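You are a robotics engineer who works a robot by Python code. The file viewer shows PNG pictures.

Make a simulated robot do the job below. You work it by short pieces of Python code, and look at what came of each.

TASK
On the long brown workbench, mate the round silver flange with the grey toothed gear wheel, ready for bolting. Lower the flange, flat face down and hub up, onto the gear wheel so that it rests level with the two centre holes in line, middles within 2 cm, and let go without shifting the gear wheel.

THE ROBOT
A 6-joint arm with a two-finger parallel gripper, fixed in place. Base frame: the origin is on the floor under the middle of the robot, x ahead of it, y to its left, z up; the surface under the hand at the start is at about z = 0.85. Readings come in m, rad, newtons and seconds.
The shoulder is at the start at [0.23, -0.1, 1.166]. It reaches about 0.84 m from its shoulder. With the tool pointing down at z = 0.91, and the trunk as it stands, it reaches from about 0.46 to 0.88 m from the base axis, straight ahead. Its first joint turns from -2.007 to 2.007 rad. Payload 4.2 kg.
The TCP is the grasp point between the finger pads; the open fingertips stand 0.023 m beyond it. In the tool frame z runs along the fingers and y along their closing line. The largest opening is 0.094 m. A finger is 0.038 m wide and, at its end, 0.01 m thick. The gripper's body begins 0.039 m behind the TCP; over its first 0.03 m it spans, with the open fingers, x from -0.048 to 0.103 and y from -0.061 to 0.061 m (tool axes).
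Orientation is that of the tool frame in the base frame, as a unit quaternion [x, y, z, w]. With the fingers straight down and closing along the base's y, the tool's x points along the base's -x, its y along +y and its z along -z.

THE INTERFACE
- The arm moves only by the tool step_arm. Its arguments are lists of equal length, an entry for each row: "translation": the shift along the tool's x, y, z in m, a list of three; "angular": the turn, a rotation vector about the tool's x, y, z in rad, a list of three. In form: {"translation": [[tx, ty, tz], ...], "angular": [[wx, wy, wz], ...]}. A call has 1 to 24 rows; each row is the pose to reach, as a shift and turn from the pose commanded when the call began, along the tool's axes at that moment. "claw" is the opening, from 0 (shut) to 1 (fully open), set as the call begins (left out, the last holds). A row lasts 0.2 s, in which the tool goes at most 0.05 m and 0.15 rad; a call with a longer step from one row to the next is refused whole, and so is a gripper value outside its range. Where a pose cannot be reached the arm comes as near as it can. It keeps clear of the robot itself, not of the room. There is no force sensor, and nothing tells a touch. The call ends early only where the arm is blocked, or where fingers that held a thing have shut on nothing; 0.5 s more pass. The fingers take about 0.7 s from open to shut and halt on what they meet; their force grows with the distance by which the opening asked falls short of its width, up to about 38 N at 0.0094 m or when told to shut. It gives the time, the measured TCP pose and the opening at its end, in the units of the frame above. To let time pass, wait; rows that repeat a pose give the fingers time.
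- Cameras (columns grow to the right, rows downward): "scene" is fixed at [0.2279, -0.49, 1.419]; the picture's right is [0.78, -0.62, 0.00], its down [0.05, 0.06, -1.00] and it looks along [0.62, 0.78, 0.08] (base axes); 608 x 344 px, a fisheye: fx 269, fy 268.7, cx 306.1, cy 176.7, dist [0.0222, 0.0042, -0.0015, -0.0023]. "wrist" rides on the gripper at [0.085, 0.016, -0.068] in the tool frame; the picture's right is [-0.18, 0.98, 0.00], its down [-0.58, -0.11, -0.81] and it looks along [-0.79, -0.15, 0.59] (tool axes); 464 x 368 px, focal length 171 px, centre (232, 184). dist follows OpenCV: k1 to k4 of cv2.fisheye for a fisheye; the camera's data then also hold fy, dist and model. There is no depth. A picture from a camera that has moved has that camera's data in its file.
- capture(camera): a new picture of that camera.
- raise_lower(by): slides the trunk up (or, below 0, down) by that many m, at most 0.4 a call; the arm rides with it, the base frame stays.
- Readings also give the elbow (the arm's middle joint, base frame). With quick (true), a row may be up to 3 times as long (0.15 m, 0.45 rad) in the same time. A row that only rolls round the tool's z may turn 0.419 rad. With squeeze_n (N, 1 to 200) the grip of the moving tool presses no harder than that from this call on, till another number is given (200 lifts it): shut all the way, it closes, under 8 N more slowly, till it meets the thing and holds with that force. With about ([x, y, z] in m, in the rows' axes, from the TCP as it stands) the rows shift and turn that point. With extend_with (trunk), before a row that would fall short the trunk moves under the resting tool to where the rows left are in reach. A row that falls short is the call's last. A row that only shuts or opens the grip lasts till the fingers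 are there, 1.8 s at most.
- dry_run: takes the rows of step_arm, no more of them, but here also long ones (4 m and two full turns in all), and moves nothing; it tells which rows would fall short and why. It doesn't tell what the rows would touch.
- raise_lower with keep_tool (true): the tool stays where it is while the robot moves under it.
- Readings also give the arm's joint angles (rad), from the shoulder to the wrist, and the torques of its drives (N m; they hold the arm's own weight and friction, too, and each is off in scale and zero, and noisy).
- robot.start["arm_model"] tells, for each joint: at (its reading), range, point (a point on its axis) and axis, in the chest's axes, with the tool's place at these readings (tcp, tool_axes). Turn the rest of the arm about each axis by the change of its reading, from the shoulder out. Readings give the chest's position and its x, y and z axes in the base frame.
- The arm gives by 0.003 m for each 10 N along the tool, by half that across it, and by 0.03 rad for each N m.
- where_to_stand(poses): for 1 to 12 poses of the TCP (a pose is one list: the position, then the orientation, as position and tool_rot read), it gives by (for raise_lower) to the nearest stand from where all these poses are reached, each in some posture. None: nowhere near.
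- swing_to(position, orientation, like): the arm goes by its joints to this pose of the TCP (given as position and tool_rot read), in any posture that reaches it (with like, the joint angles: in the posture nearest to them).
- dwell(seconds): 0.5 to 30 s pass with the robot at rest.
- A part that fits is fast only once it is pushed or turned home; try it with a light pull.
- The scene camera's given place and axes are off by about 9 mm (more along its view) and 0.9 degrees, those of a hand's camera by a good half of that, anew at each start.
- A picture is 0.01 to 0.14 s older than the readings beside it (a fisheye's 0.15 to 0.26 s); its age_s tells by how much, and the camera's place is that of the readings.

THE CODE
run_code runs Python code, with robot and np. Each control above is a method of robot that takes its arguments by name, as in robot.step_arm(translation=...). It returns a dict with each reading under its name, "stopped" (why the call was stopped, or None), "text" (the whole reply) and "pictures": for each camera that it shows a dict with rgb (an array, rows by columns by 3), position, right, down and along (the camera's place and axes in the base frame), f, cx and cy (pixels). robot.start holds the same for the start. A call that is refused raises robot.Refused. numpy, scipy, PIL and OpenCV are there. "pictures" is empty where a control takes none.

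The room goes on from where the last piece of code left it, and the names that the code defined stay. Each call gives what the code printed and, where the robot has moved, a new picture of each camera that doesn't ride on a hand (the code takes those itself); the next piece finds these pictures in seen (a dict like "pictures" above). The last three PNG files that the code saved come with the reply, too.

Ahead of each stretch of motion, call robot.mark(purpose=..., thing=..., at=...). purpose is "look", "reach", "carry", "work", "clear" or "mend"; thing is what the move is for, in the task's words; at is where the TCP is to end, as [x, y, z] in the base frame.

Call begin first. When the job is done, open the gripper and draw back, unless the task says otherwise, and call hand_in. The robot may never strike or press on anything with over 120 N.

Request:
begin()

```text
The code runs in /workdir/runs/start0.
t: 0.0
position: [0.5033, -0.3331, 1.103]
tool_rot: [-0.001, 1.0, 0.0, 0.0]
width: 0.0941
joint angles: [0.705, 0.276, 0.0, 2.162, 0.0, 0.703, -0.705]
joint torques: [0.37, -13.02, -0.66, -4.23, -0.02, -0.02, 0.03]
elbow: [0.3291, -0.1812, 1.4945]
trunk travel left (down, up): [-0.761, 0.229]
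chest position: [0.2309, -0.0006, 1.1667]
chest axes: [[1.0, 0.0, 0.0], [0.0, 1.0, 0.0001], [0.0, -0.0001, 1.0]]
at 0 s; pictures: scene
```

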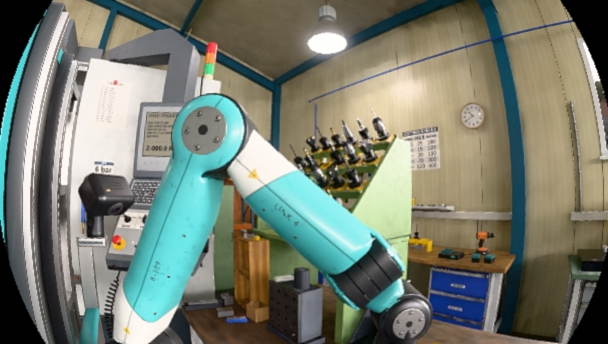

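```python
from PIL import Image
import json
for k,v in robot.start.items():
    if k!='pictures': print(k, v)
def save(p,name,s=2):
    im=Image.fromarray(p['rgb']); im=im.resize((im.width*s,im.height*s),Image.LANCZOS); im.save(name)
r=robot.capture(camera='wrist')
p=r['pictures']['wrist']
print({k:v for k,v in p.items() if k!='rgb'})
W0=p
save(p,'w0.png',3)
r=robot.capture(camera='scene')
p=r['pictures']['scene']
S0=p
print({k:v for k,v in p.items() if k!='rgb'})
save(p,'s0.png',3)
```

```text
stopped None
text t: 0.0
position: [0.5033, -0.3331, 1.103]
tool_rot: [-0.001, 1.0, 0.0, 0.0]
width: 0.0941
joint angles: [0.705, 0.276, 0.0, 2.162, 0.0, 0.703, -0.705]
joint torques: [0.37, -13.02, -0.66, -4.23, -0.02, -0.02, 0.03]
elbow: [0.3291, -0.1812, 1.4945]
trunk travel left (down, up): [-0.761, 0.229]
chest position: [0.2309, -0.0006, 1.1667]
chest axes: [[1.0, 0.0, 0.0], [0.0, 1.0, 0.0001], [0.0, -0.0001, 1.0]]
t 0.0
position [0.5033, -0.3331, 1.103]
tool_rot [-0.001, 1.0, 0.0, 0.0]
width 0.0941
joint angles [0.705, 0.276, 0.0, 2.162, 0.0, 0.703, -0.705]
joint torques [0.37, -13.02, -0.66, -4.23, -0.02, -0.02, 0.03]
elbow [0.3291, -0.1812, 1.4945]
trunk travel left (down, up) [-0.761, 0.229]
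chest position [0.2309, -0.0006, 1.1667]
chest axes [[1.0, 0.0, 0.0], [0.0, 1.0, 0.0001], [0.0, -0.0001, 1.0]]
arm_model {'at': [0.70564, 0.27524, 0.0, 2.16229, 0.0, 0.70424, -0.70564], 'range': [[-1.95477, 1.95477], [-0.31416, 2.70526], [0.0, 0.0], [0.03491, 2.56563], [-1.46608, 1.46608], [-2.00713, 2.00713], [-3.00197, 3.00197]], 'point': [[0.0, -0.0999, -0.0999], [-0.0001, -0.0999, 0.0001], [0.0216, -0.1184, 0.1011], [0.099, -0.1843, 0.3268], [0.2356, -0.3007, 0.172], [0.2731, -0.3326, 0.114], [0.2731, -0.3326, 0.044]], 'axis': [[0.0, -0.0001, -1.0], [0.6486, 0.7612, 0.0], [0.0, 0.0, 0.0], [0.6486, 0.7612, 0.0], [-0.5801, 0.4943, -0.6475], [0.6485, 0.7612, 0.0], [0.0, 0.0, -1.0]], 'slides': [False, False, False, False, False, False, False], 'tcp': [0.2731, -0.3326, -0.063], 'tool_axes': [[-1.0, -0.0001, 0.0], [-0.0001, 1.0, 0.0], [0.0, 0.0, -1.0]]}
{'position': array([ 0.4193, -0.316 ,  1.1709]), 'right': array([0.1848, 0.9828, 0.0012]), 'down': array([ 0.5811, -0.1102,  0.8063]), 'along': array([ 0.7926, -0.1483, -0.5915]), 'f': 171.0, 'cx': 232.0, 'cy': 184.0, 'age_s': 0.092}
{'position': array([ 0.2279, -0.49  ,  1.419 ]), 'right': array([ 0.7844, -0.6203,  0.    ]), 'down': array([ 0.0489,  0.0618, -0.9969]), 'along': array([0.6184, 0.7819, 0.0788]), 'f': 269.0, 'cx': 306.1, 'cy': 176.7, 'fy': 268.7, 'dist': array([ 0.0222,  0.0042, -0.0015, -0.0023]), 'model': 'fisheye', 'age_s': 0.24}
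at 0 s; pictures: w0.png, s0.png
```

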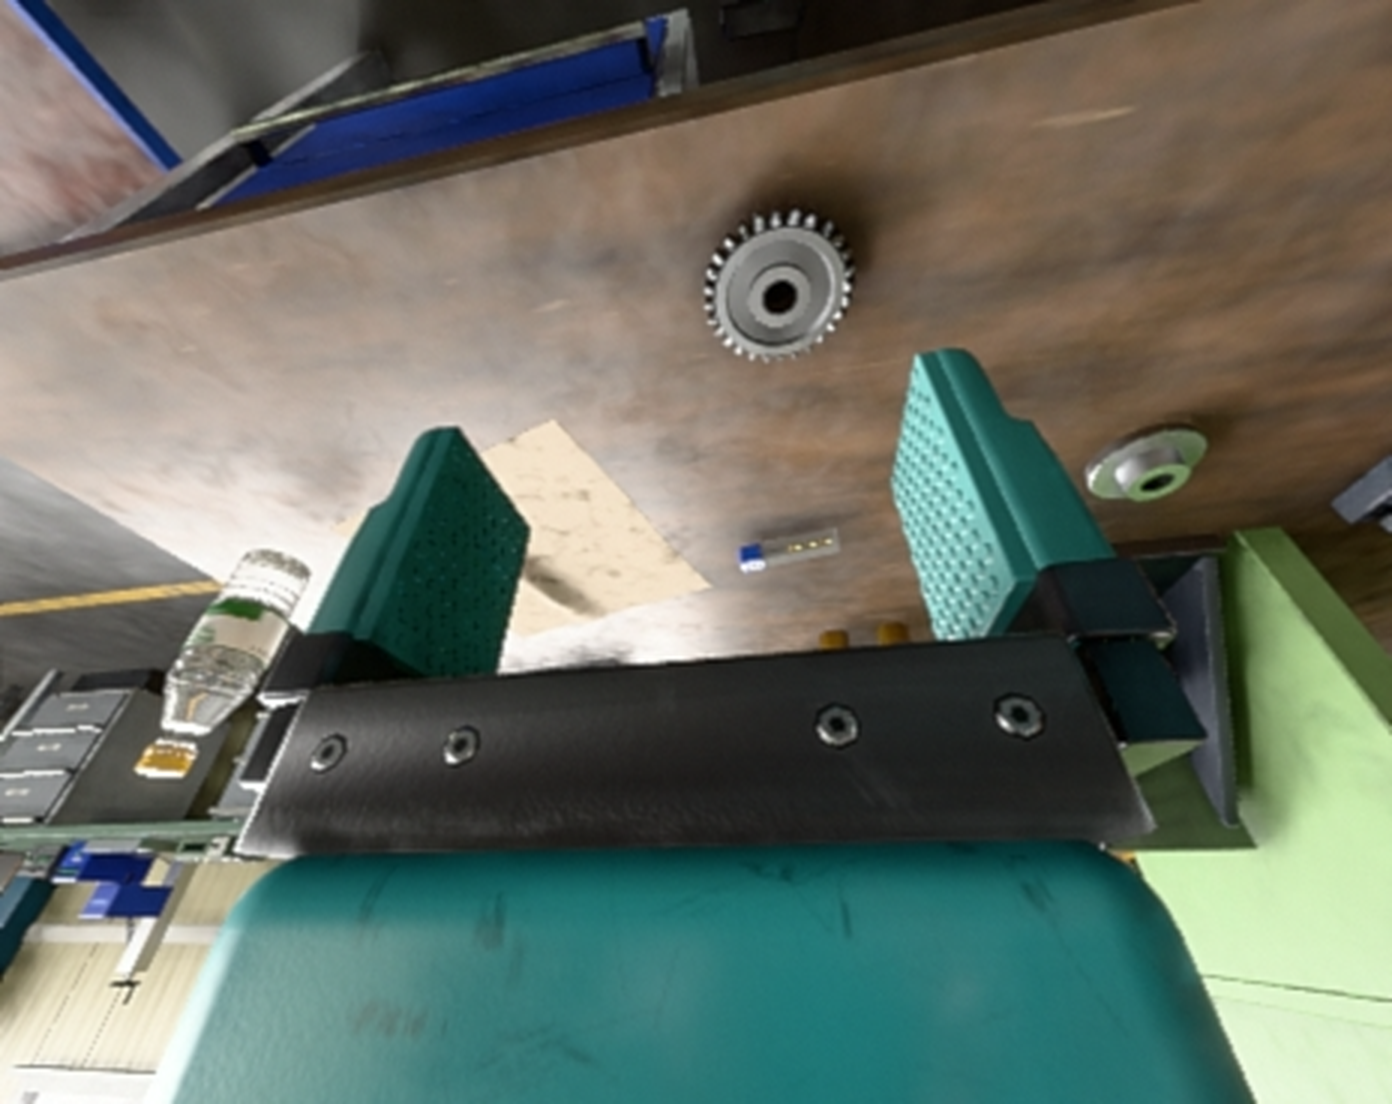

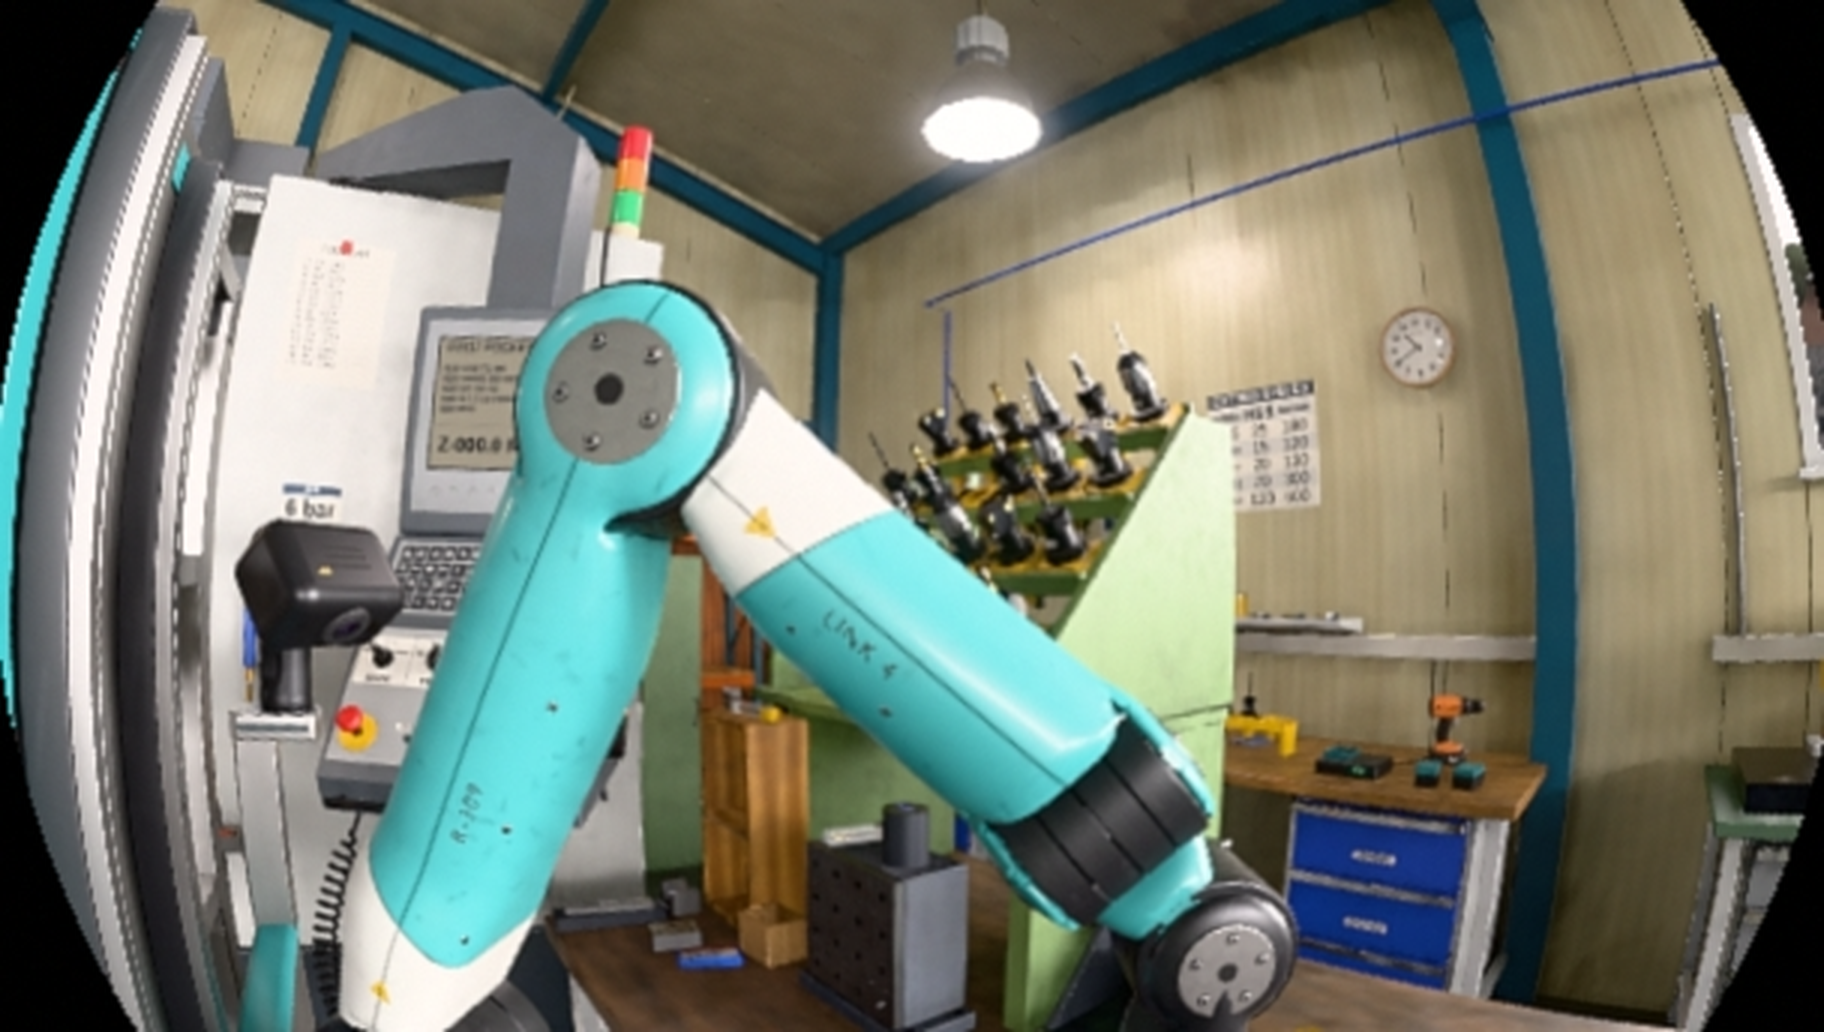

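```python
def ray(p,u,v):
    d=p['along']+p['right']*(u-p['cx'])/p['f']+p['down']*(v-p['cy'])/p['f']
    return d/np.linalg.norm(d)
def onz(p,u,v,z):
    d=ray(p,u,v); return p['position']+d*(z-p['position'][2])/d[2]
def proj(p,X):
    X=np.atleast_2d(X)-p['position']
    z=X@p['along']
    return np.stack([p['cx']+p['f']*(X@p['right'])/z,p['cy']+p['f']*(X@p['down'])/z],-1)
def crop(p,box,name,s=10):
    im=Image.fromarray(p['rgb']).crop(box); im=im.resize((im.width*s,im.height*s),Image.BICUBIC); im.save(name)
crop(W0,(220,55,300,135),'g.png',12)
crop(W0,(345,120,425,190),'f.png',12)
for z in (0.85,0.87,0.88):
    print(z,'gear',onz(W0,259.7,98.5,z),onz(W0,235,98,z),onz(W0,285,92,z))
    print('fl',onz(W0,382,153,z),onz(W0,362,160,z),onz(W0,403,146,z),onz(W0,386,160.5,z))
print(onz(W0,412,178,.85),onz(W0,425,176,.85),onz(W0,400,186,.85),onz(W0,445,167,.85))
print(onz(W0,0,93,.85),onz(W0,232,40,.85),onz(W0,400,0,.85))
```

```text
0.85 gear [ 0.59096591 -0.29470184  0.85      ] [ 0.58139144 -0.34034485  0.85      ] [ 0.58750699 -0.24849679  0.85      ]
fl [0.78931437 0.00366467 0.85      ] [ 0.80758565 -0.03587778  0.85      ] [0.77305781 0.04222936 0.85      ] [0.82163132 0.02810743 0.85      ]
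0.87 gear [ 0.58026688 -0.29602924  0.87      ] [ 0.57128914 -0.33882756  0.87      ] [ 0.57702353 -0.25270391  0.87      ]
fl [ 0.76625333 -0.01625834  0.87      ] [ 0.78338586 -0.05333631  0.87      ] [0.75100996 0.01990282 0.87      ] [0.79655614 0.00666103 0.87      ]
0.88 gear [ 0.57491737 -0.29669294  0.88      ] [ 0.56623799 -0.33806892  0.88      ] [ 0.57178181 -0.25480747  0.88      ]
fl [ 0.75472281 -0.02621984  0.88      ] [ 0.77128596 -0.06206558  0.88      ] [0.73998603 0.00873955 0.88      ] [ 0.78401855 -0.00406217  0.88      ]
[0.92085501 0.14579123 0.85      ] [0.91710144 0.17776797 0.85      ] [0.96120624 0.13476377 0.85      ] [0.8813881  0.20442292 0.85      ]
[ 0.49233102 -0.76273246  0.85      ] [ 0.49589549 -0.33001818  0.85      ] [ 0.49609154 -0.11001481  0.85      ]
at 0 s; pictures: g.png, f.png
```

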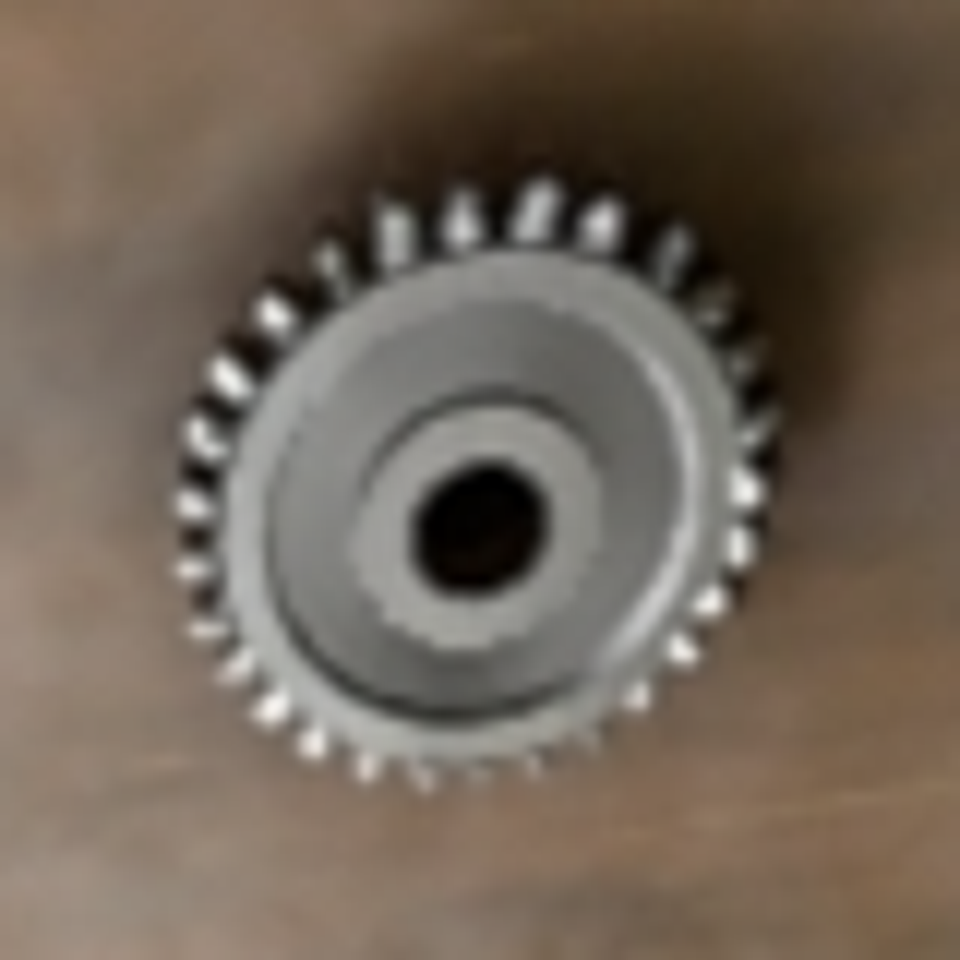

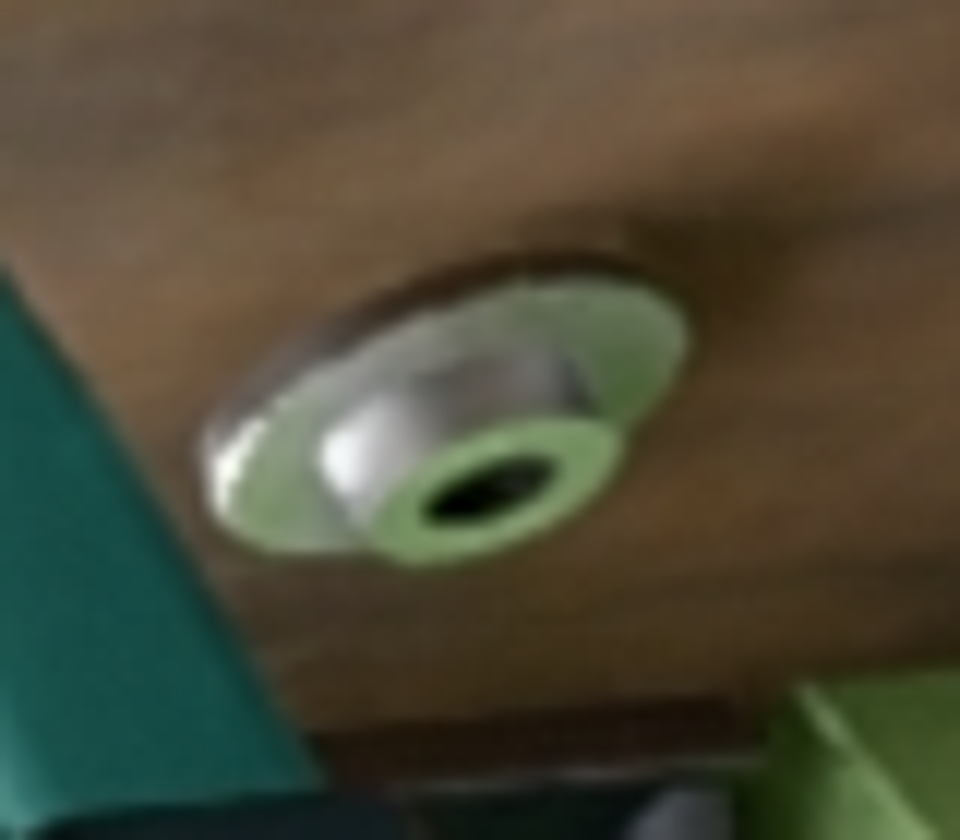

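```python
from scipy.spatial.transform import Rotation as R
from PIL import ImageDraw
import cv2
def circ(c,r,n=90):
    a=np.linspace(0,2*np.pi,n)
    return np.array(c)+np.stack([r*np.cos(a),r*np.sin(a),0*a],-1)
def overlay(p,box,circles,name,s=12):
    im=Image.fromarray(p['rgb']).crop(box); im=im.resize((im.width*s,im.height*s),Image.BICUBIC)
    d=ImageDraw.Draw(im)
    for c,r in circles:
        uv=(proj(p,circ(c,r))-np.array(box[:2]))*s
        d.line([tuple(x) for x in uv],fill=(255,0,0),width=1)
    im.save(name)
def fitc(P):
    A=np.c_[2*P[:,0],2*P[:,1],np.ones(len(P))]; b=(P[:,:2]**2).sum(1)
    x=np.linalg.lstsq(A,b,rcond=None)[0]; r=np.sqrt(x[2]+x[0]**2+x[1]**2)
    return x[:2],r,np.std(np.linalg.norm(P[:,:2]-x[:2],axis=1))
disc=np.array([(215,500),(240,440),(330,360),(430,308),(560,278),(650,290),(690,340),(660,400),(240,535),(300,553)])/12+[345,120]
hub=np.array([(365,530),(400,478),(470,435),(560,416),(622,440),(590,495),(510,545),(420,565)])/12+[345,120]
for z in (.855,.86,.865): print('disc',z,fitc(np.array([onz(W0,*q,z) for q in disc])))
for z in (.875,.88,.885,.89): print('hub',z,fitc(np.array([onz(W0,*q,z) for q in hub])))
def topview(p,z,x0,x1,y0,y1,res,name):
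    xs=np.arange(x1,x0,-res); ys=np.arange(y1,y0,-res)
    X,Y=np.meshgrid(xs,ys,indexing='ij')
    P=np.stack([X,Y,0*X+z],-1).reshape(-1,3)
    uv=(proj(p,P)-0.5).reshape(len(xs),len(ys),2).astype(np.float32)
    im=cv2.remap(p['rgb'],uv[...,0],uv[...,1],cv2.INTER_CUBIC)
    if name: Image.fromarray(im).save(name)
    return im
topview(W0,.85,.4,1.2,-.7,.4,.001,'top.png')
cmd_p=np.array(robot.start['position']); cmd_R=R.from_quat(robot.start['tool_rot'])
DOWN=R.from_quat([0,1,0,0])
def rows_for(pts,rots):
    tr=[cmd_R.inv().apply(np.array(q)-cmd_p).tolist() for q in pts]
    an=[(cmd_R.inv()*q).as_rotvec().tolist() for q in rots]
    return tr,an
tr,an=rows_for([[.775,-.01,.98],[.78,-.005,.885],[.78,-.005,.96],[.58,-.296,.96],[.58,-.296,.9]],[DOWN]*5)
print(robot.dry_run(translation=tr,angular=an)['text'])
```

```text
disc 0.855 (array([0.79296368, 0.00271746]), np.float64(0.0406363423655714), np.float64(0.00042833885039579816))
disc 0.86 (array([ 0.7870494 , -0.00232713]), np.float64(0.039993158725722636), np.float64(0.0004215591914784853))
disc 0.865 (array([ 0.78113513, -0.00737172]), np.float64(0.03934997508587078), np.float64(0.0004147795325611573))
hub 0.875 (array([0.79238746, 0.00171823]), np.float64(0.021968241984866316), np.float64(0.000520766070517275))
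hub 0.88 (array([ 0.78608318, -0.00365044]), np.float64(0.021597031407217145), np.float64(0.0005119663734824702))
hub 0.885 (array([ 0.7797789 , -0.00901912]), np.float64(0.021225820829576667), np.float64(0.0005031666764476828))
hub 0.89 (array([ 0.77347461, -0.01438779]), np.float64(0.020854610251924446), np.float64(0.0004943669794129045))
every row is in reach
at 0 s; pictures: scene, top.png
```

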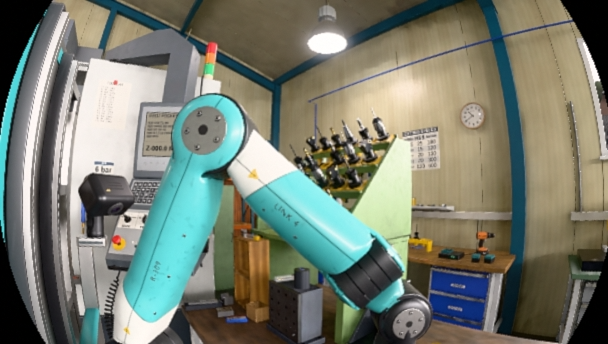

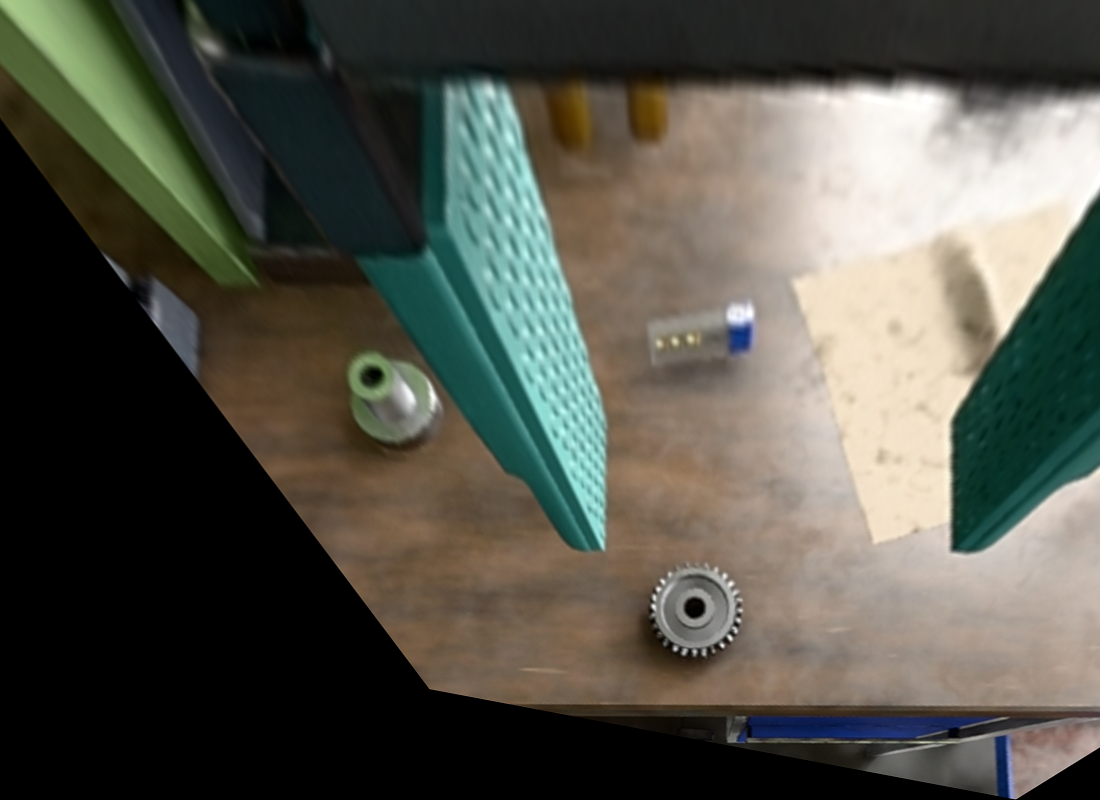

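```python
from scipy.spatial.transform import Slerp
def ease(n):
    t=np.arange(1,n+1)/n
    return 0.5-0.5*np.cos(np.pi*t)
def run_pts(pts,rot=DOWN,**kw):
    global cmd_p,cmd_R
    n=len(pts)
    sl=Slerp([0,1],R.concatenate([cmd_R,rot]))
    rots=[sl(min(1,s)) for s in ease(n)]
    tr,an=rows_for(pts,rots)
    r=robot.step_arm(translation=tr,angular=an,**kw)
    cmd_p=np.array(pts[-1],float); cmd_R=rot
    print(r['text'])
    return r
def line(to,n,**kw):
    to=np.array(to,float)
    return run_pts([cmd_p+(to-cmd_p)*s for s in ease(n)],**kw)
tgt=[.783,-.005,.96]
robot.mark(purpose='reach',thing='round silver flange',at=tgt)
r=line(tgt,16)
print(r['pictures'].keys())
W1=robot.capture(camera='wrist')['pictures']['wrist']; R1=r
print({k:v for k,v in W1.items() if k!='rgb'})
save(W1,'w1.png',3)
```

```text
t: 3.6
position: [0.7826, -0.0041, 0.9595]
tool_rot: [-0.001, 1.0, 0.0, -0.001]
width: 0.0941
joint angles: [-0.173, 0.995, 0.0, 1.344, 0.0, 0.803, 0.173]
joint torques: [0.39, -22.62, -0.56, -4.47, -0.09, -0.12, 0.07]
elbow: [0.5409, -0.0459, 1.3265]
joints allow a turn about the tool's z of: [2.793, -3.142]
trunk travel left (down, up): [-0.761, 0.229]
chest position: [0.2309, -0.0005, 1.1667]
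chest axes: [[1.0, 0.0, -0.0001], [0.0, 1.0, 0.0], [0.0001, 0.0, 1.0]]
dict_keys([])
{'position': array([0.698 , 0.0134, 1.0282]), 'right': array([ 1.849e-01,  9.828e-01, -4.000e-04]), 'down': array([ 0.5821, -0.1093,  0.8057]), 'along': array([ 0.7918, -0.1492, -0.5922]), 'f': 171.0, 'cx': 232.0, 'cy': 184.0, 'age_s': 0.09}
at 4 s; pictures: scene, w1.png
```

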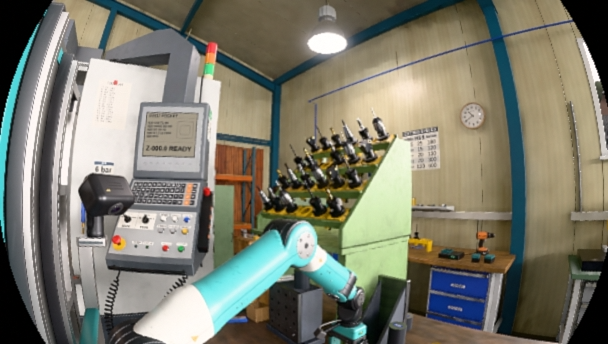

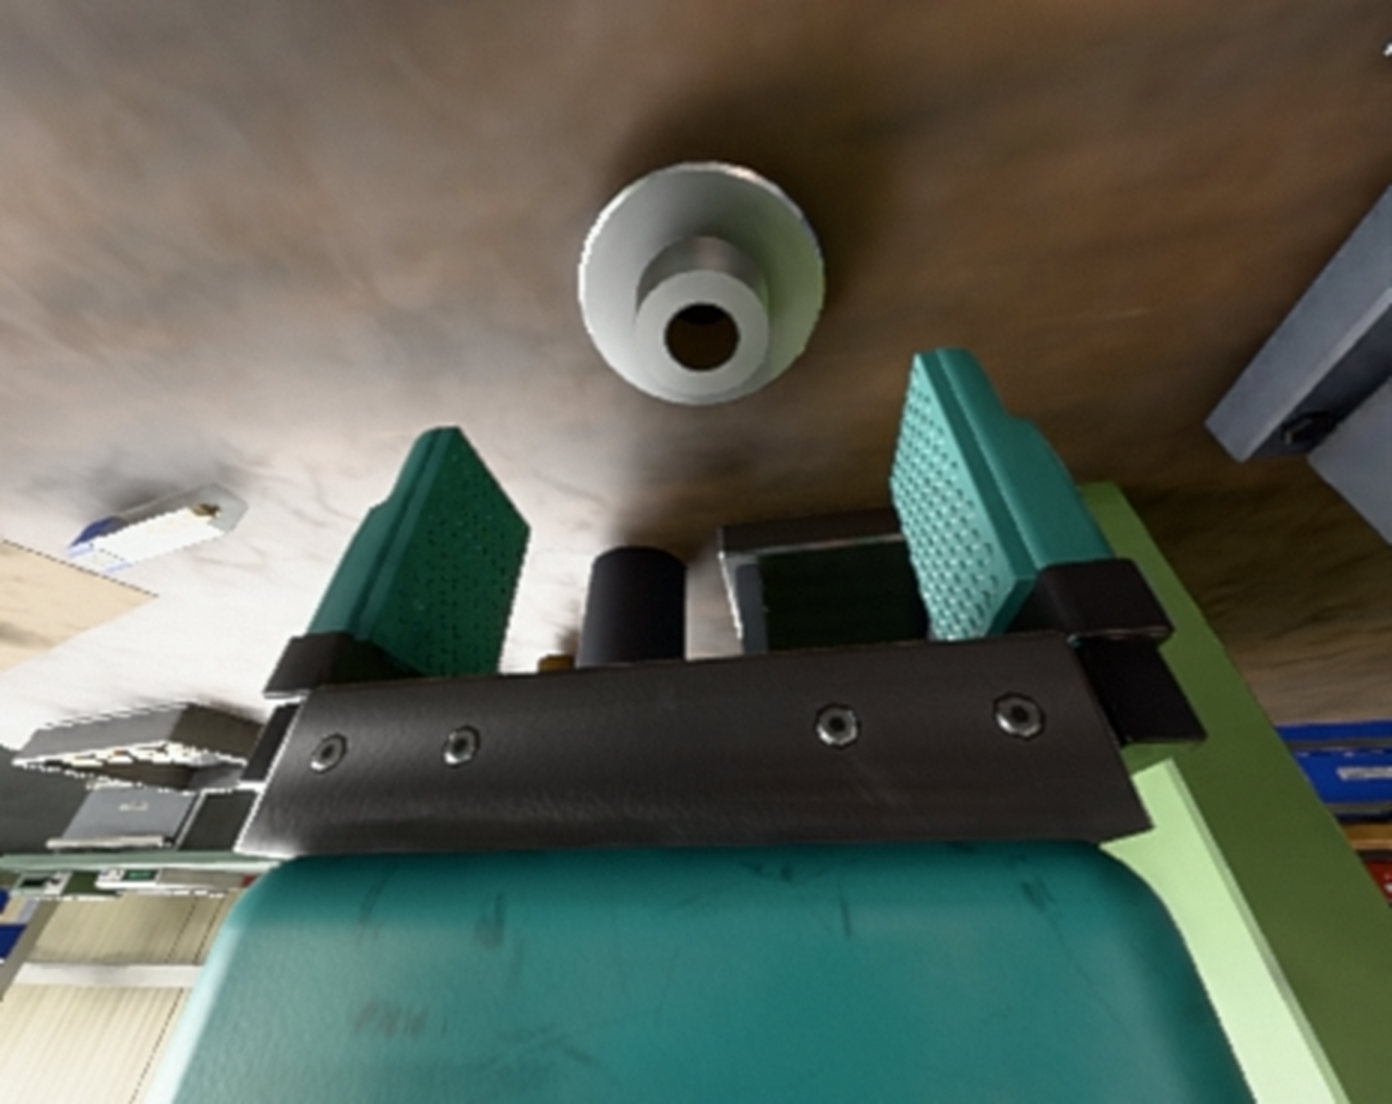

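```python
crop(W1,(185,45,285,145),'f1.png',10)
crop(W1,(110,100,360,240),'fing.png',6)
```

```text
at 4 s; pictures: f1.png, fing.png
```

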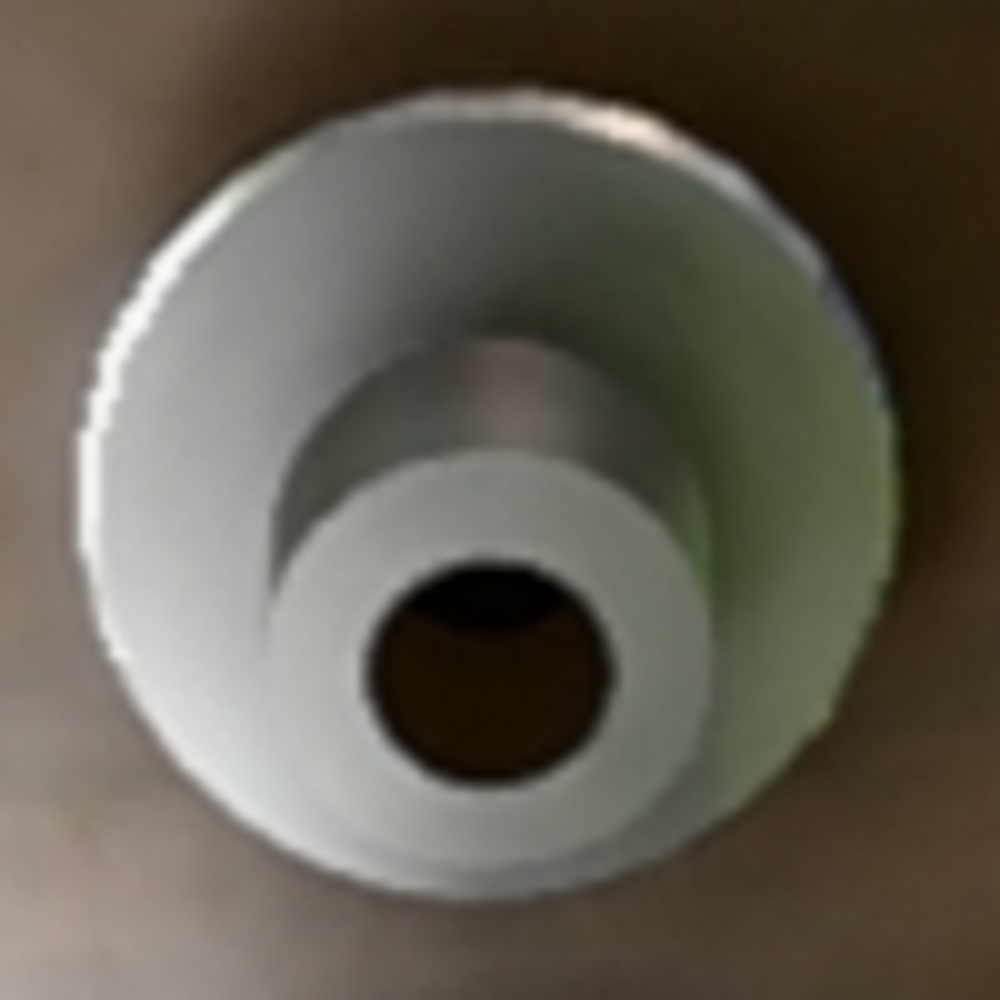

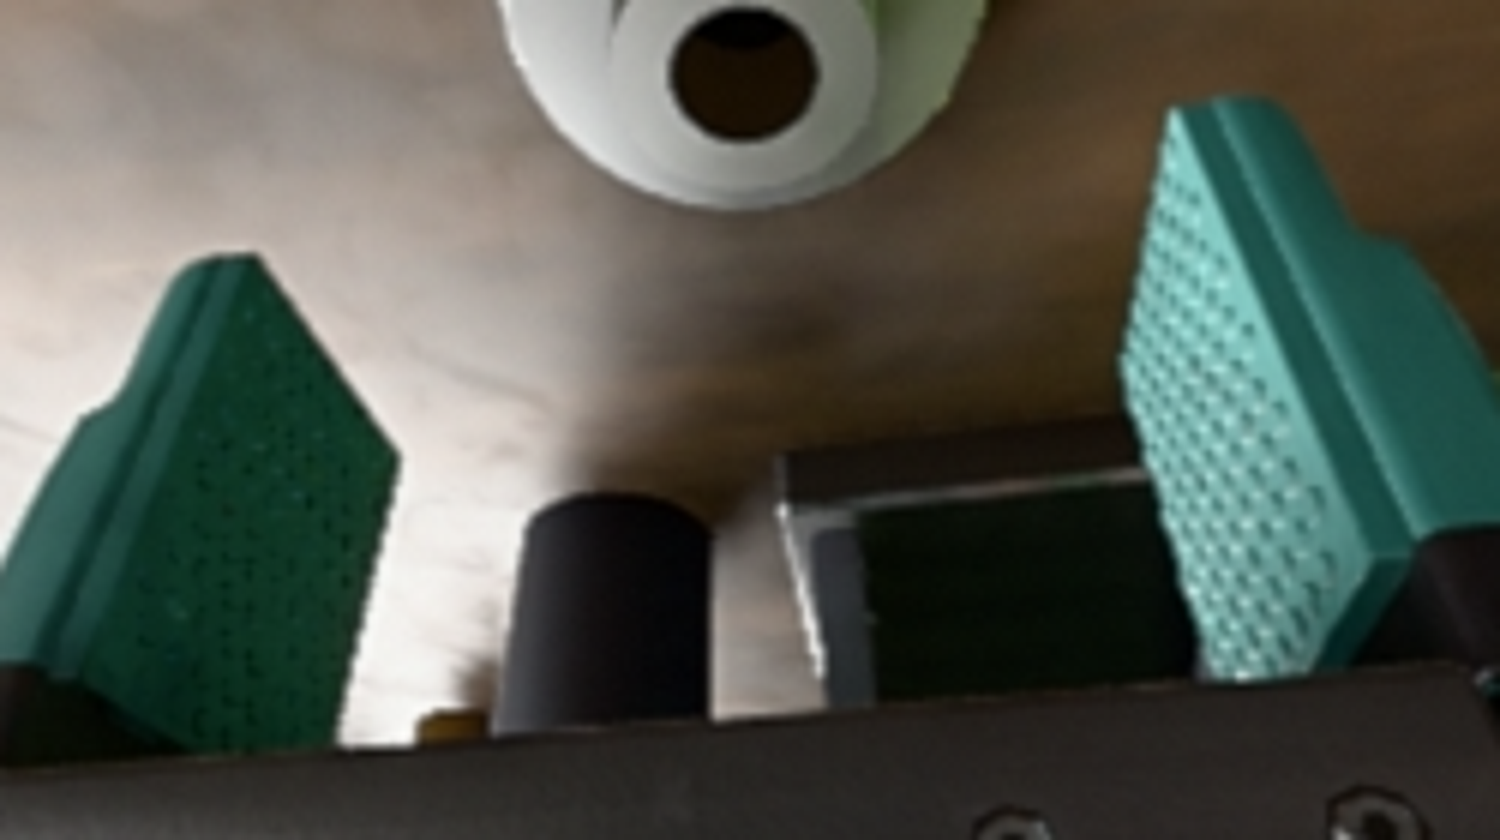

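```python
from scipy.optimize import least_squares
W0['tcp']=np.array(robot.start['position']);W0['rot']=R.from_quat(robot.start['tool_rot'])
W1['tcp']=np.array(R1['position']);W1['rot']=R.from_quat(R1['tool_rot'])
def corr(p,e):
    q=dict(p); Rt=p['rot']; dR=R.from_rotvec(Rt.apply(e[3:6]))
    q['position']=p['position']+Rt.apply(e[:3])
    for k in('right','down','along'): q[k]=dR.apply(p[k])
    return q
def cres(p,c,r,uv):
    out=[]
    cu=proj(p,circ(c,r,721)); cen=cu.mean(0)
    for q in uv:
        i=np.argmin(np.linalg.norm(cu[:-1]-q,axis=1)); t=cu[i+1]-cu[i-1 if i else -2]; n=np.array([t[1],-t[0]]); n/=np.linalg.norm(n)
        if n@(cu[i]-cen)<0:n=-n
        out.append(n@(q-cu[i]))
    return np.array(out)
o=np.array([185,45])
hub1=np.array([(490,449),(370,480),(290,570),(267,660),(300,765),(490,862),(640,805),(714,660),(690,560),(610,480)])/10+o
hole1=np.array([(490,556),(364,672),(490,790),(618,672),(400,590),(580,590),(402,755),(578,757)])/10+o
base1=np.array([(490,336),(380,368),(300,450),(275,520),(620,375),(690,460)])/10+o
disc1=np.array([(490,118),(330,150),(190,265),(105,450),(125,640),(250,815),(490,897),(720,815),(850,650),(885,480),(810,280),(660,160)])/10+o
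hole0=np.array([(421,513),(450,478),(520,453),(558,464),(530,500),(460,526)])/12+[345,120]
fuv=np.array([(257,254),(1172,108),(402,457),(1119,365)])/6+[110,100]
fX=np.array([(.019,-.047,.023),(.019,.047,.023),(-.019,-.047,.023),(-.019,.047,.023)])
b0=np.array([(712,586),(1281,528),(1332,503)])/3; b1=np.array([(159,596),(1114,482),(1205,424)])/3
print(proj(W1,W1['tcp']+W1['rot'].apply(fX))-fuv)
def res(x,wf=1):
    e=x[:6]; cx,cy,zd,zh,rd,rh,ri,zb=x[6:14]; B=np.c_[x[14:20].reshape(3,2),[zb]*3]
    a=corr(W0,e); b=corr(W1,e)
    return np.concatenate([e[:3]/.004*.4,e[3:]/.007*.4,
      cres(a,(cx,cy,zd),rd,disc),cres(a,(cx,cy,zh),rh,hub),cres(a,(cx,cy,zh),ri,hole0),
      cres(b,(cx,cy,zd),rd,disc1),cres(b,(cx,cy,zh),rh,hub1),cres(b,(cx,cy,zh),ri,hole1),cres(b,(cx,cy,zd),rh,base1),
      wf*(proj(b,W1['tcp']+W1['rot'].apply(fX))-fuv).ravel(),(proj(a,B)-b0).ravel(),(proj(b,B)-b1).ravel()])
x0=np.r_[np.zeros(6),.785,-.003,.86,.88,.04,.021,.011,.85,np.array([onz(W1,*q,.85)[:2] for q in b1]).ravel()]
np.set_printoptions(precision=4,suppress=True,linewidth=150)
for wf in (0,.5):
    s=least_squares(res,x0,args=(wf,),x_scale=.001,diff_step=None)
    print(wf,s.x[:6],s.x[6:14],np.std(s.fun)); print(s.fun[-20:])
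    print('sd',np.sqrt(np.diag(np.linalg.inv(s.jac.T@s.jac)))[:14]*.4)
E=s.x[:6]; SX=s.x
```

```text
[[ 3.54206302 -0.51009526]
 [-4.24700492  0.49028955]
 [ 3.29246747  0.18097004]
 [-1.98803317  1.22395682]]
0 [ 0.      0.     -0.      0.002  -0.0004 -0.0013] [ 0.7878 -0.0017  0.8584  0.8775  0.0391  0.0215  0.0119  0.8506] 0.33937387012128706
[ 0.     -0.     -0.      0.      0.     -0.     -0.      0.     -0.1052  0.1615 -0.0171  0.0403  0.3867  0.2955  0.0604 -0.1948  0.0085 -0.0211
 -0.1797 -0.0693]
sd [0.004  0.004  0.004  0.0025 0.0039 0.002  0.004  0.004  0.0042 0.0041 0.0002 0.0001 0.0001 0.0045]
0.5 [-0.0032 -0.0004  0.0039  0.0027 -0.0019 -0.0021] [ 0.7911 -0.0021  0.8549  0.874   0.039   0.0215  0.0119  0.8475] 0.3777287340906819
[-0.0494 -0.5935 -0.4396 -0.4619  0.6025  0.4067  0.0944  0.9012 -0.098   0.1347 -0.0229  0.0265  0.3604  0.2975  0.0563 -0.1727  0.0113 -0.016
 -0.1672 -0.0729]
sd [0.0005 0.0003 0.0006 0.0022 0.0034 0.0017 0.0006 0.0003 0.001  0.0009 0.0002 0.0001 0.0001 0.0017]
at 4 s; pictures: none, as the robot has not moved
```

```python
def shot(r):
    p=robot.capture(camera='wrist')['pictures']['wrist']
    p['tcp']=np.array(r['position']);p['rot']=R.from_quat(r['tool_rot']); return p
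tgt=np.array([.791,-.0025,.8825])
robot.mark(purpose='reach',thing='round silver flange',at=tgt.tolist())
n=7; sz=ease(n); sxy=np.r_[ease(4),np.ones(3)]
d=tgt-cmd_p
r=run_pts([cmd_p+d*[a,a,b] for a,b in zip(sxy,sz)])
W2=shot(r)
cx,cy,zd,zh,rd,rh,ri,zb=SX[6:14]
overlay(corr(W2,E),(110,70,360,250),[((cx,cy,zd),rd),((cx,cy,zh),rh),((cx,cy,zh),ri),((cx,cy,zd),rh)],'w2.png',6)
```

```text
t: 5.4
position: [0.792, 0.0003, 0.8984]
tool_rot: [0.004, 1.0, -0.021, -0.002]
width: 0.094
joint angles: [-0.194, 1.154, 0.0, 1.23, 0.054, 0.77, 0.162]
joint torques: [1.62, -6.44, -0.5, -0.53, -0.89, -1.5, -0.08]
elbow: [0.5601, -0.0335, 1.2735]
joints allow a turn about the tool's z of: [2.793, -3.142]
trunk travel left (down, up): [-0.761, 0.229]
chest position: [0.229, 0.0002, 1.1672]
chest axes: [[1.0, 0.0002, 0.0011], [-0.0002, 1.0, -0.0001], [-0.0011, 0.0001, 1.0]]
at 5 s; pictures: scene, w2.png
```

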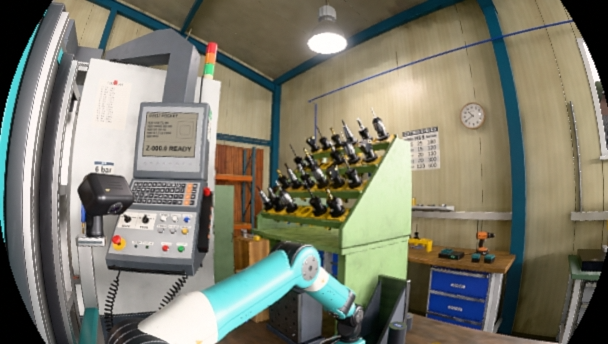

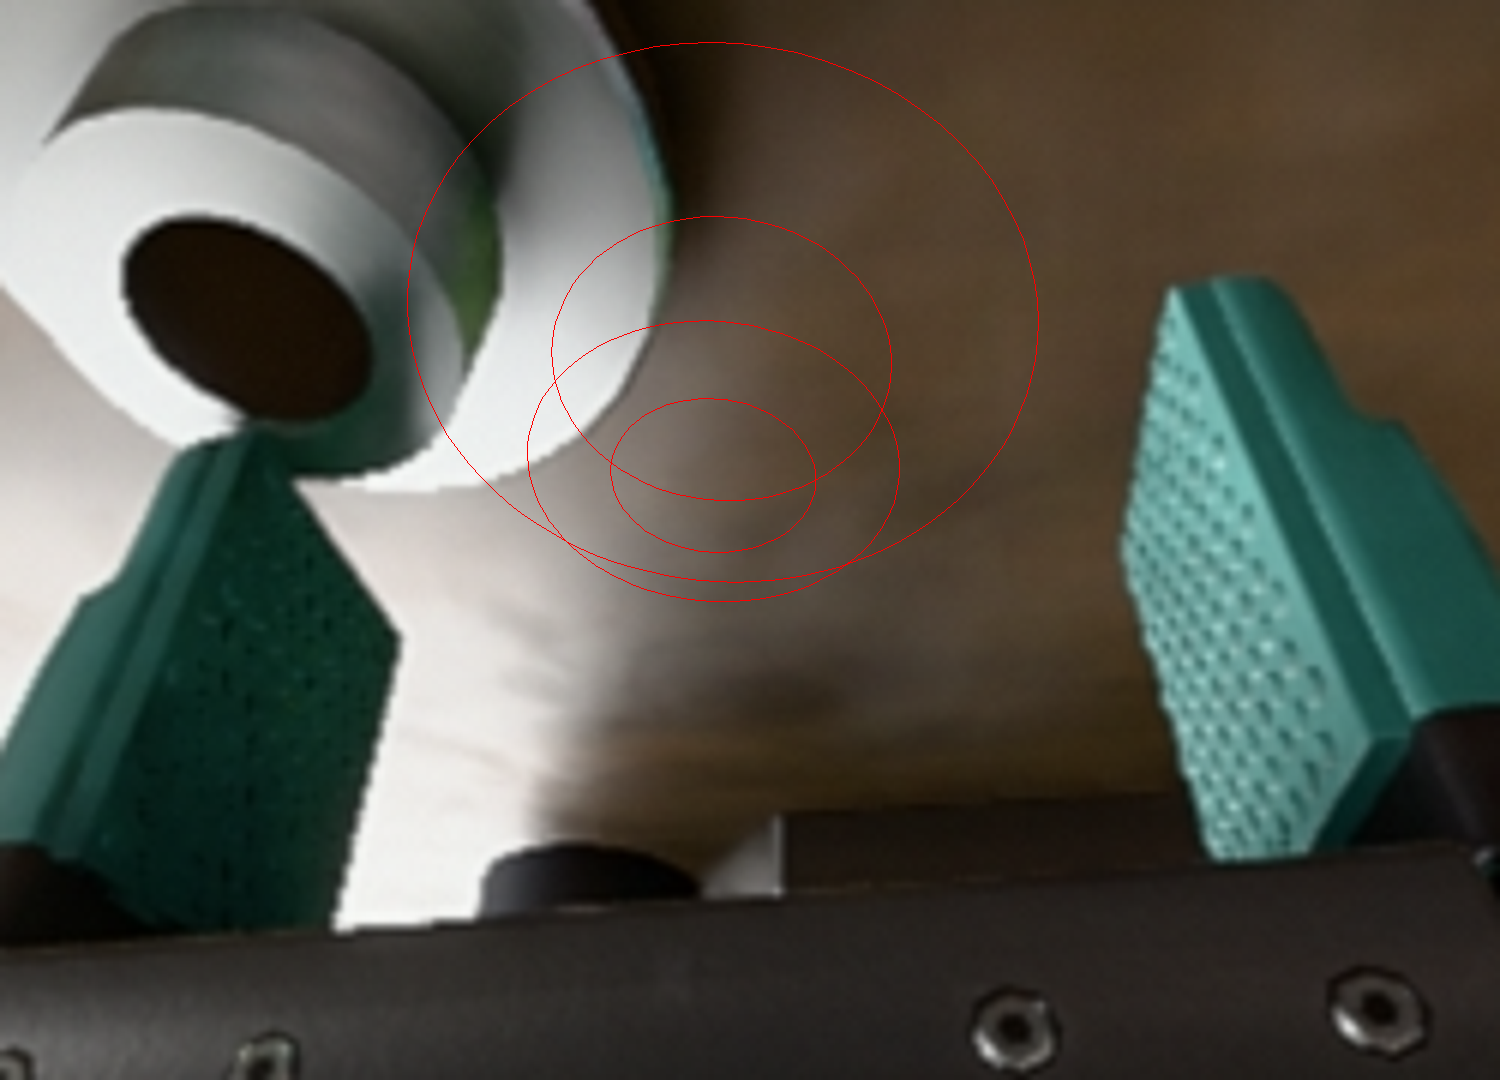

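```python
print(r['stopped'])
o=np.array([110,70])
hole2=np.array([(122,265),(150,226),(200,215),(280,235),(345,285),(373,350),(350,405),(300,422),(200,385),(140,320)])/6+o
hub2=np.array([(50,140),(150,107),(260,128),(360,190),(430,280),(462,370),(440,435),(350,475)])/6+o
disc2=np.array([(575,0),(630,100),(658,210),(650,330),(580,435),(500,480),(420,490),(0,290),(100,395)])/6+o
c2=corr(W2,E)
for nm,uv,z in(('hole',hole2,zh),('hub',hub2,zh),('disc',disc2,zd)):
    print(nm,fitc(np.array([onz(c2,*q,z) for q in uv])))
print(W2['tcp']+W2['rot'].apply(fX))
save(W2,'w2full.png',3)
```

```text
None
hole (array([ 0.7632, -0.0443]), np.float64(0.011974313892087834), np.float64(0.00023652175988809877))
hub (array([ 0.7628, -0.0445]), np.float64(0.02110071756781219), np.float64(0.0002740746297646928))
disc (array([ 0.7627, -0.0459]), np.float64(0.04164794061513344), np.float64(0.000631392791975499))
[[ 0.7725 -0.0475  0.8775]
 [ 0.7733  0.0464  0.8735]
 [ 0.8105 -0.0478  0.8773]
 [ 0.8113  0.0461  0.8734]]
at 5 s; pictures: w2full.png
```

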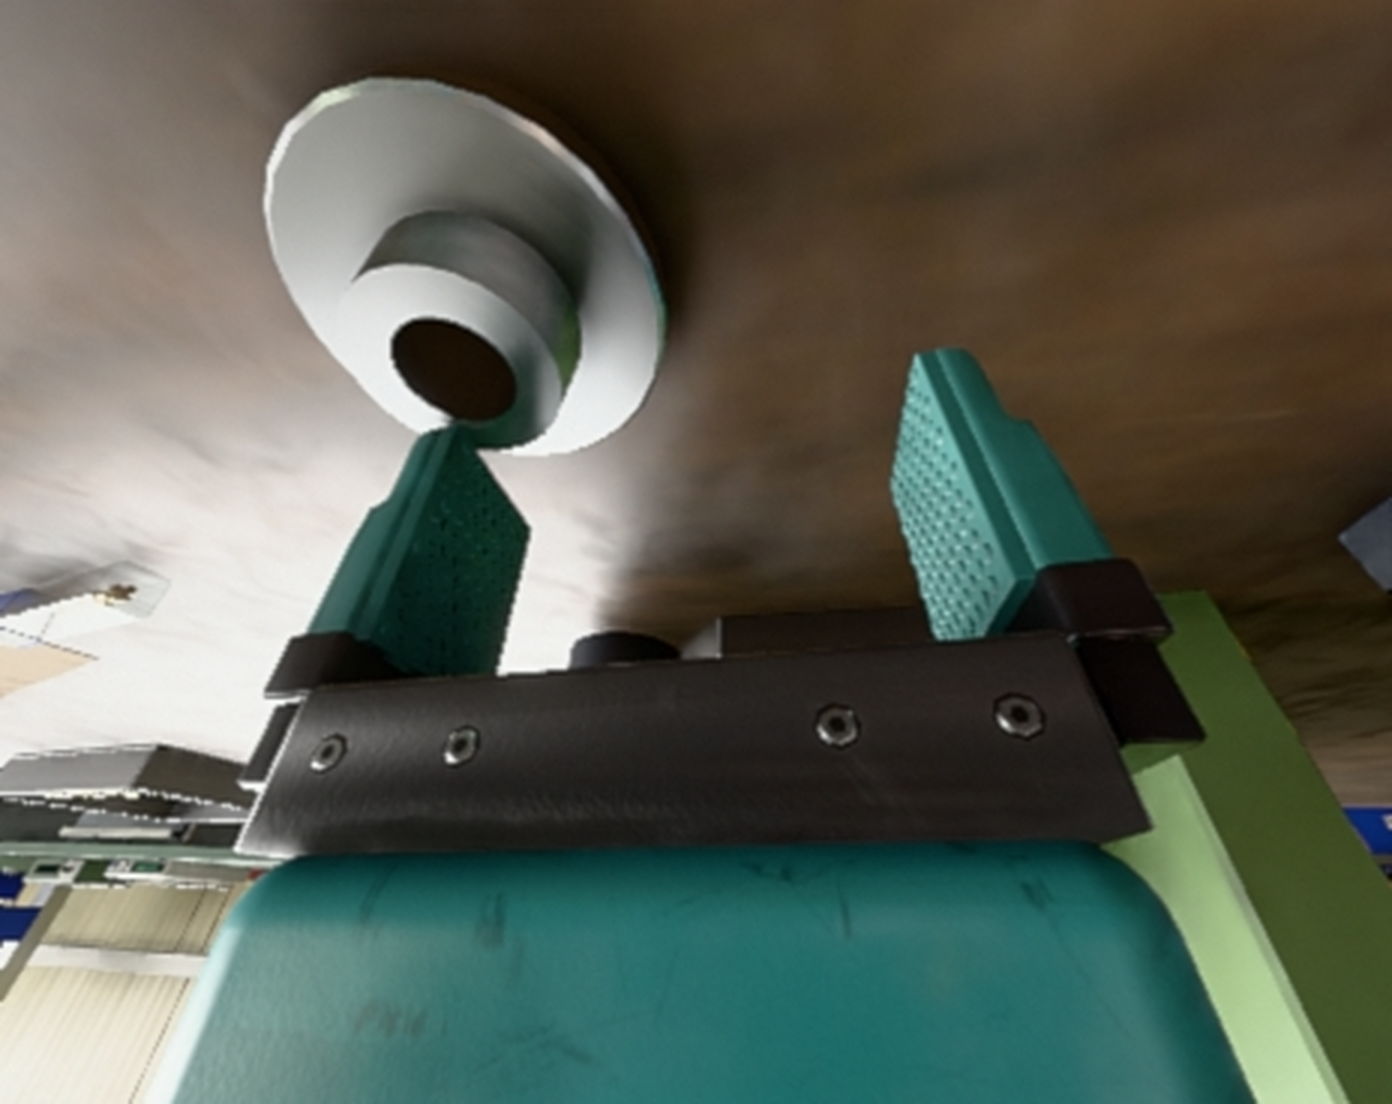

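```python
tgt=np.array([.7615,-.0443,.918])
robot.mark(purpose='mend',thing='round silver flange',at=tgt.tolist())
d=tgt-cmd_p
sz=np.r_[ease(4),np.ones(3)]; sxy=np.r_[0,0,0,ease(4)]
r=run_pts([cmd_p+d*[a,a,b] for a,b in zip(sxy,sz)])
W3=shot(r)
cx,cy=.763,-.0444
overlay(corr(W3,E),(110,40,360,220),[((cx,cy,zd),rd),((cx,cy,zh),rh),((cx,cy,zh),ri),((cx,cy,zd),rh)],'w3.png',6)
```

```text
t: 7.3
position: [0.7608, -0.0434, 0.9195]
tool_rot: [0.0, 1.0, 0.0, 0.0]
width: 0.0941
joint angles: [-0.105, 1.014, 0.0, 1.471, 0.0, 0.654, 0.105]
joint torques: [0.68, -21.64, -0.56, -4.29, 0.03, 0.08, 0.0]
elbow: [0.5441, -0.0685, 1.3192]
joints allow a turn about the tool's z of: [2.793, -2.967]
trunk travel left (down, up): [-0.761, 0.229]
chest position: [0.2309, -0.0002, 1.1655]
chest axes: [[1.0, 0.0001, -0.0001], [-0.0001, 1.0, 0.0001], [0.0001, -0.0001, 1.0]]
at 7 s; pictures: scene, w3.png
```

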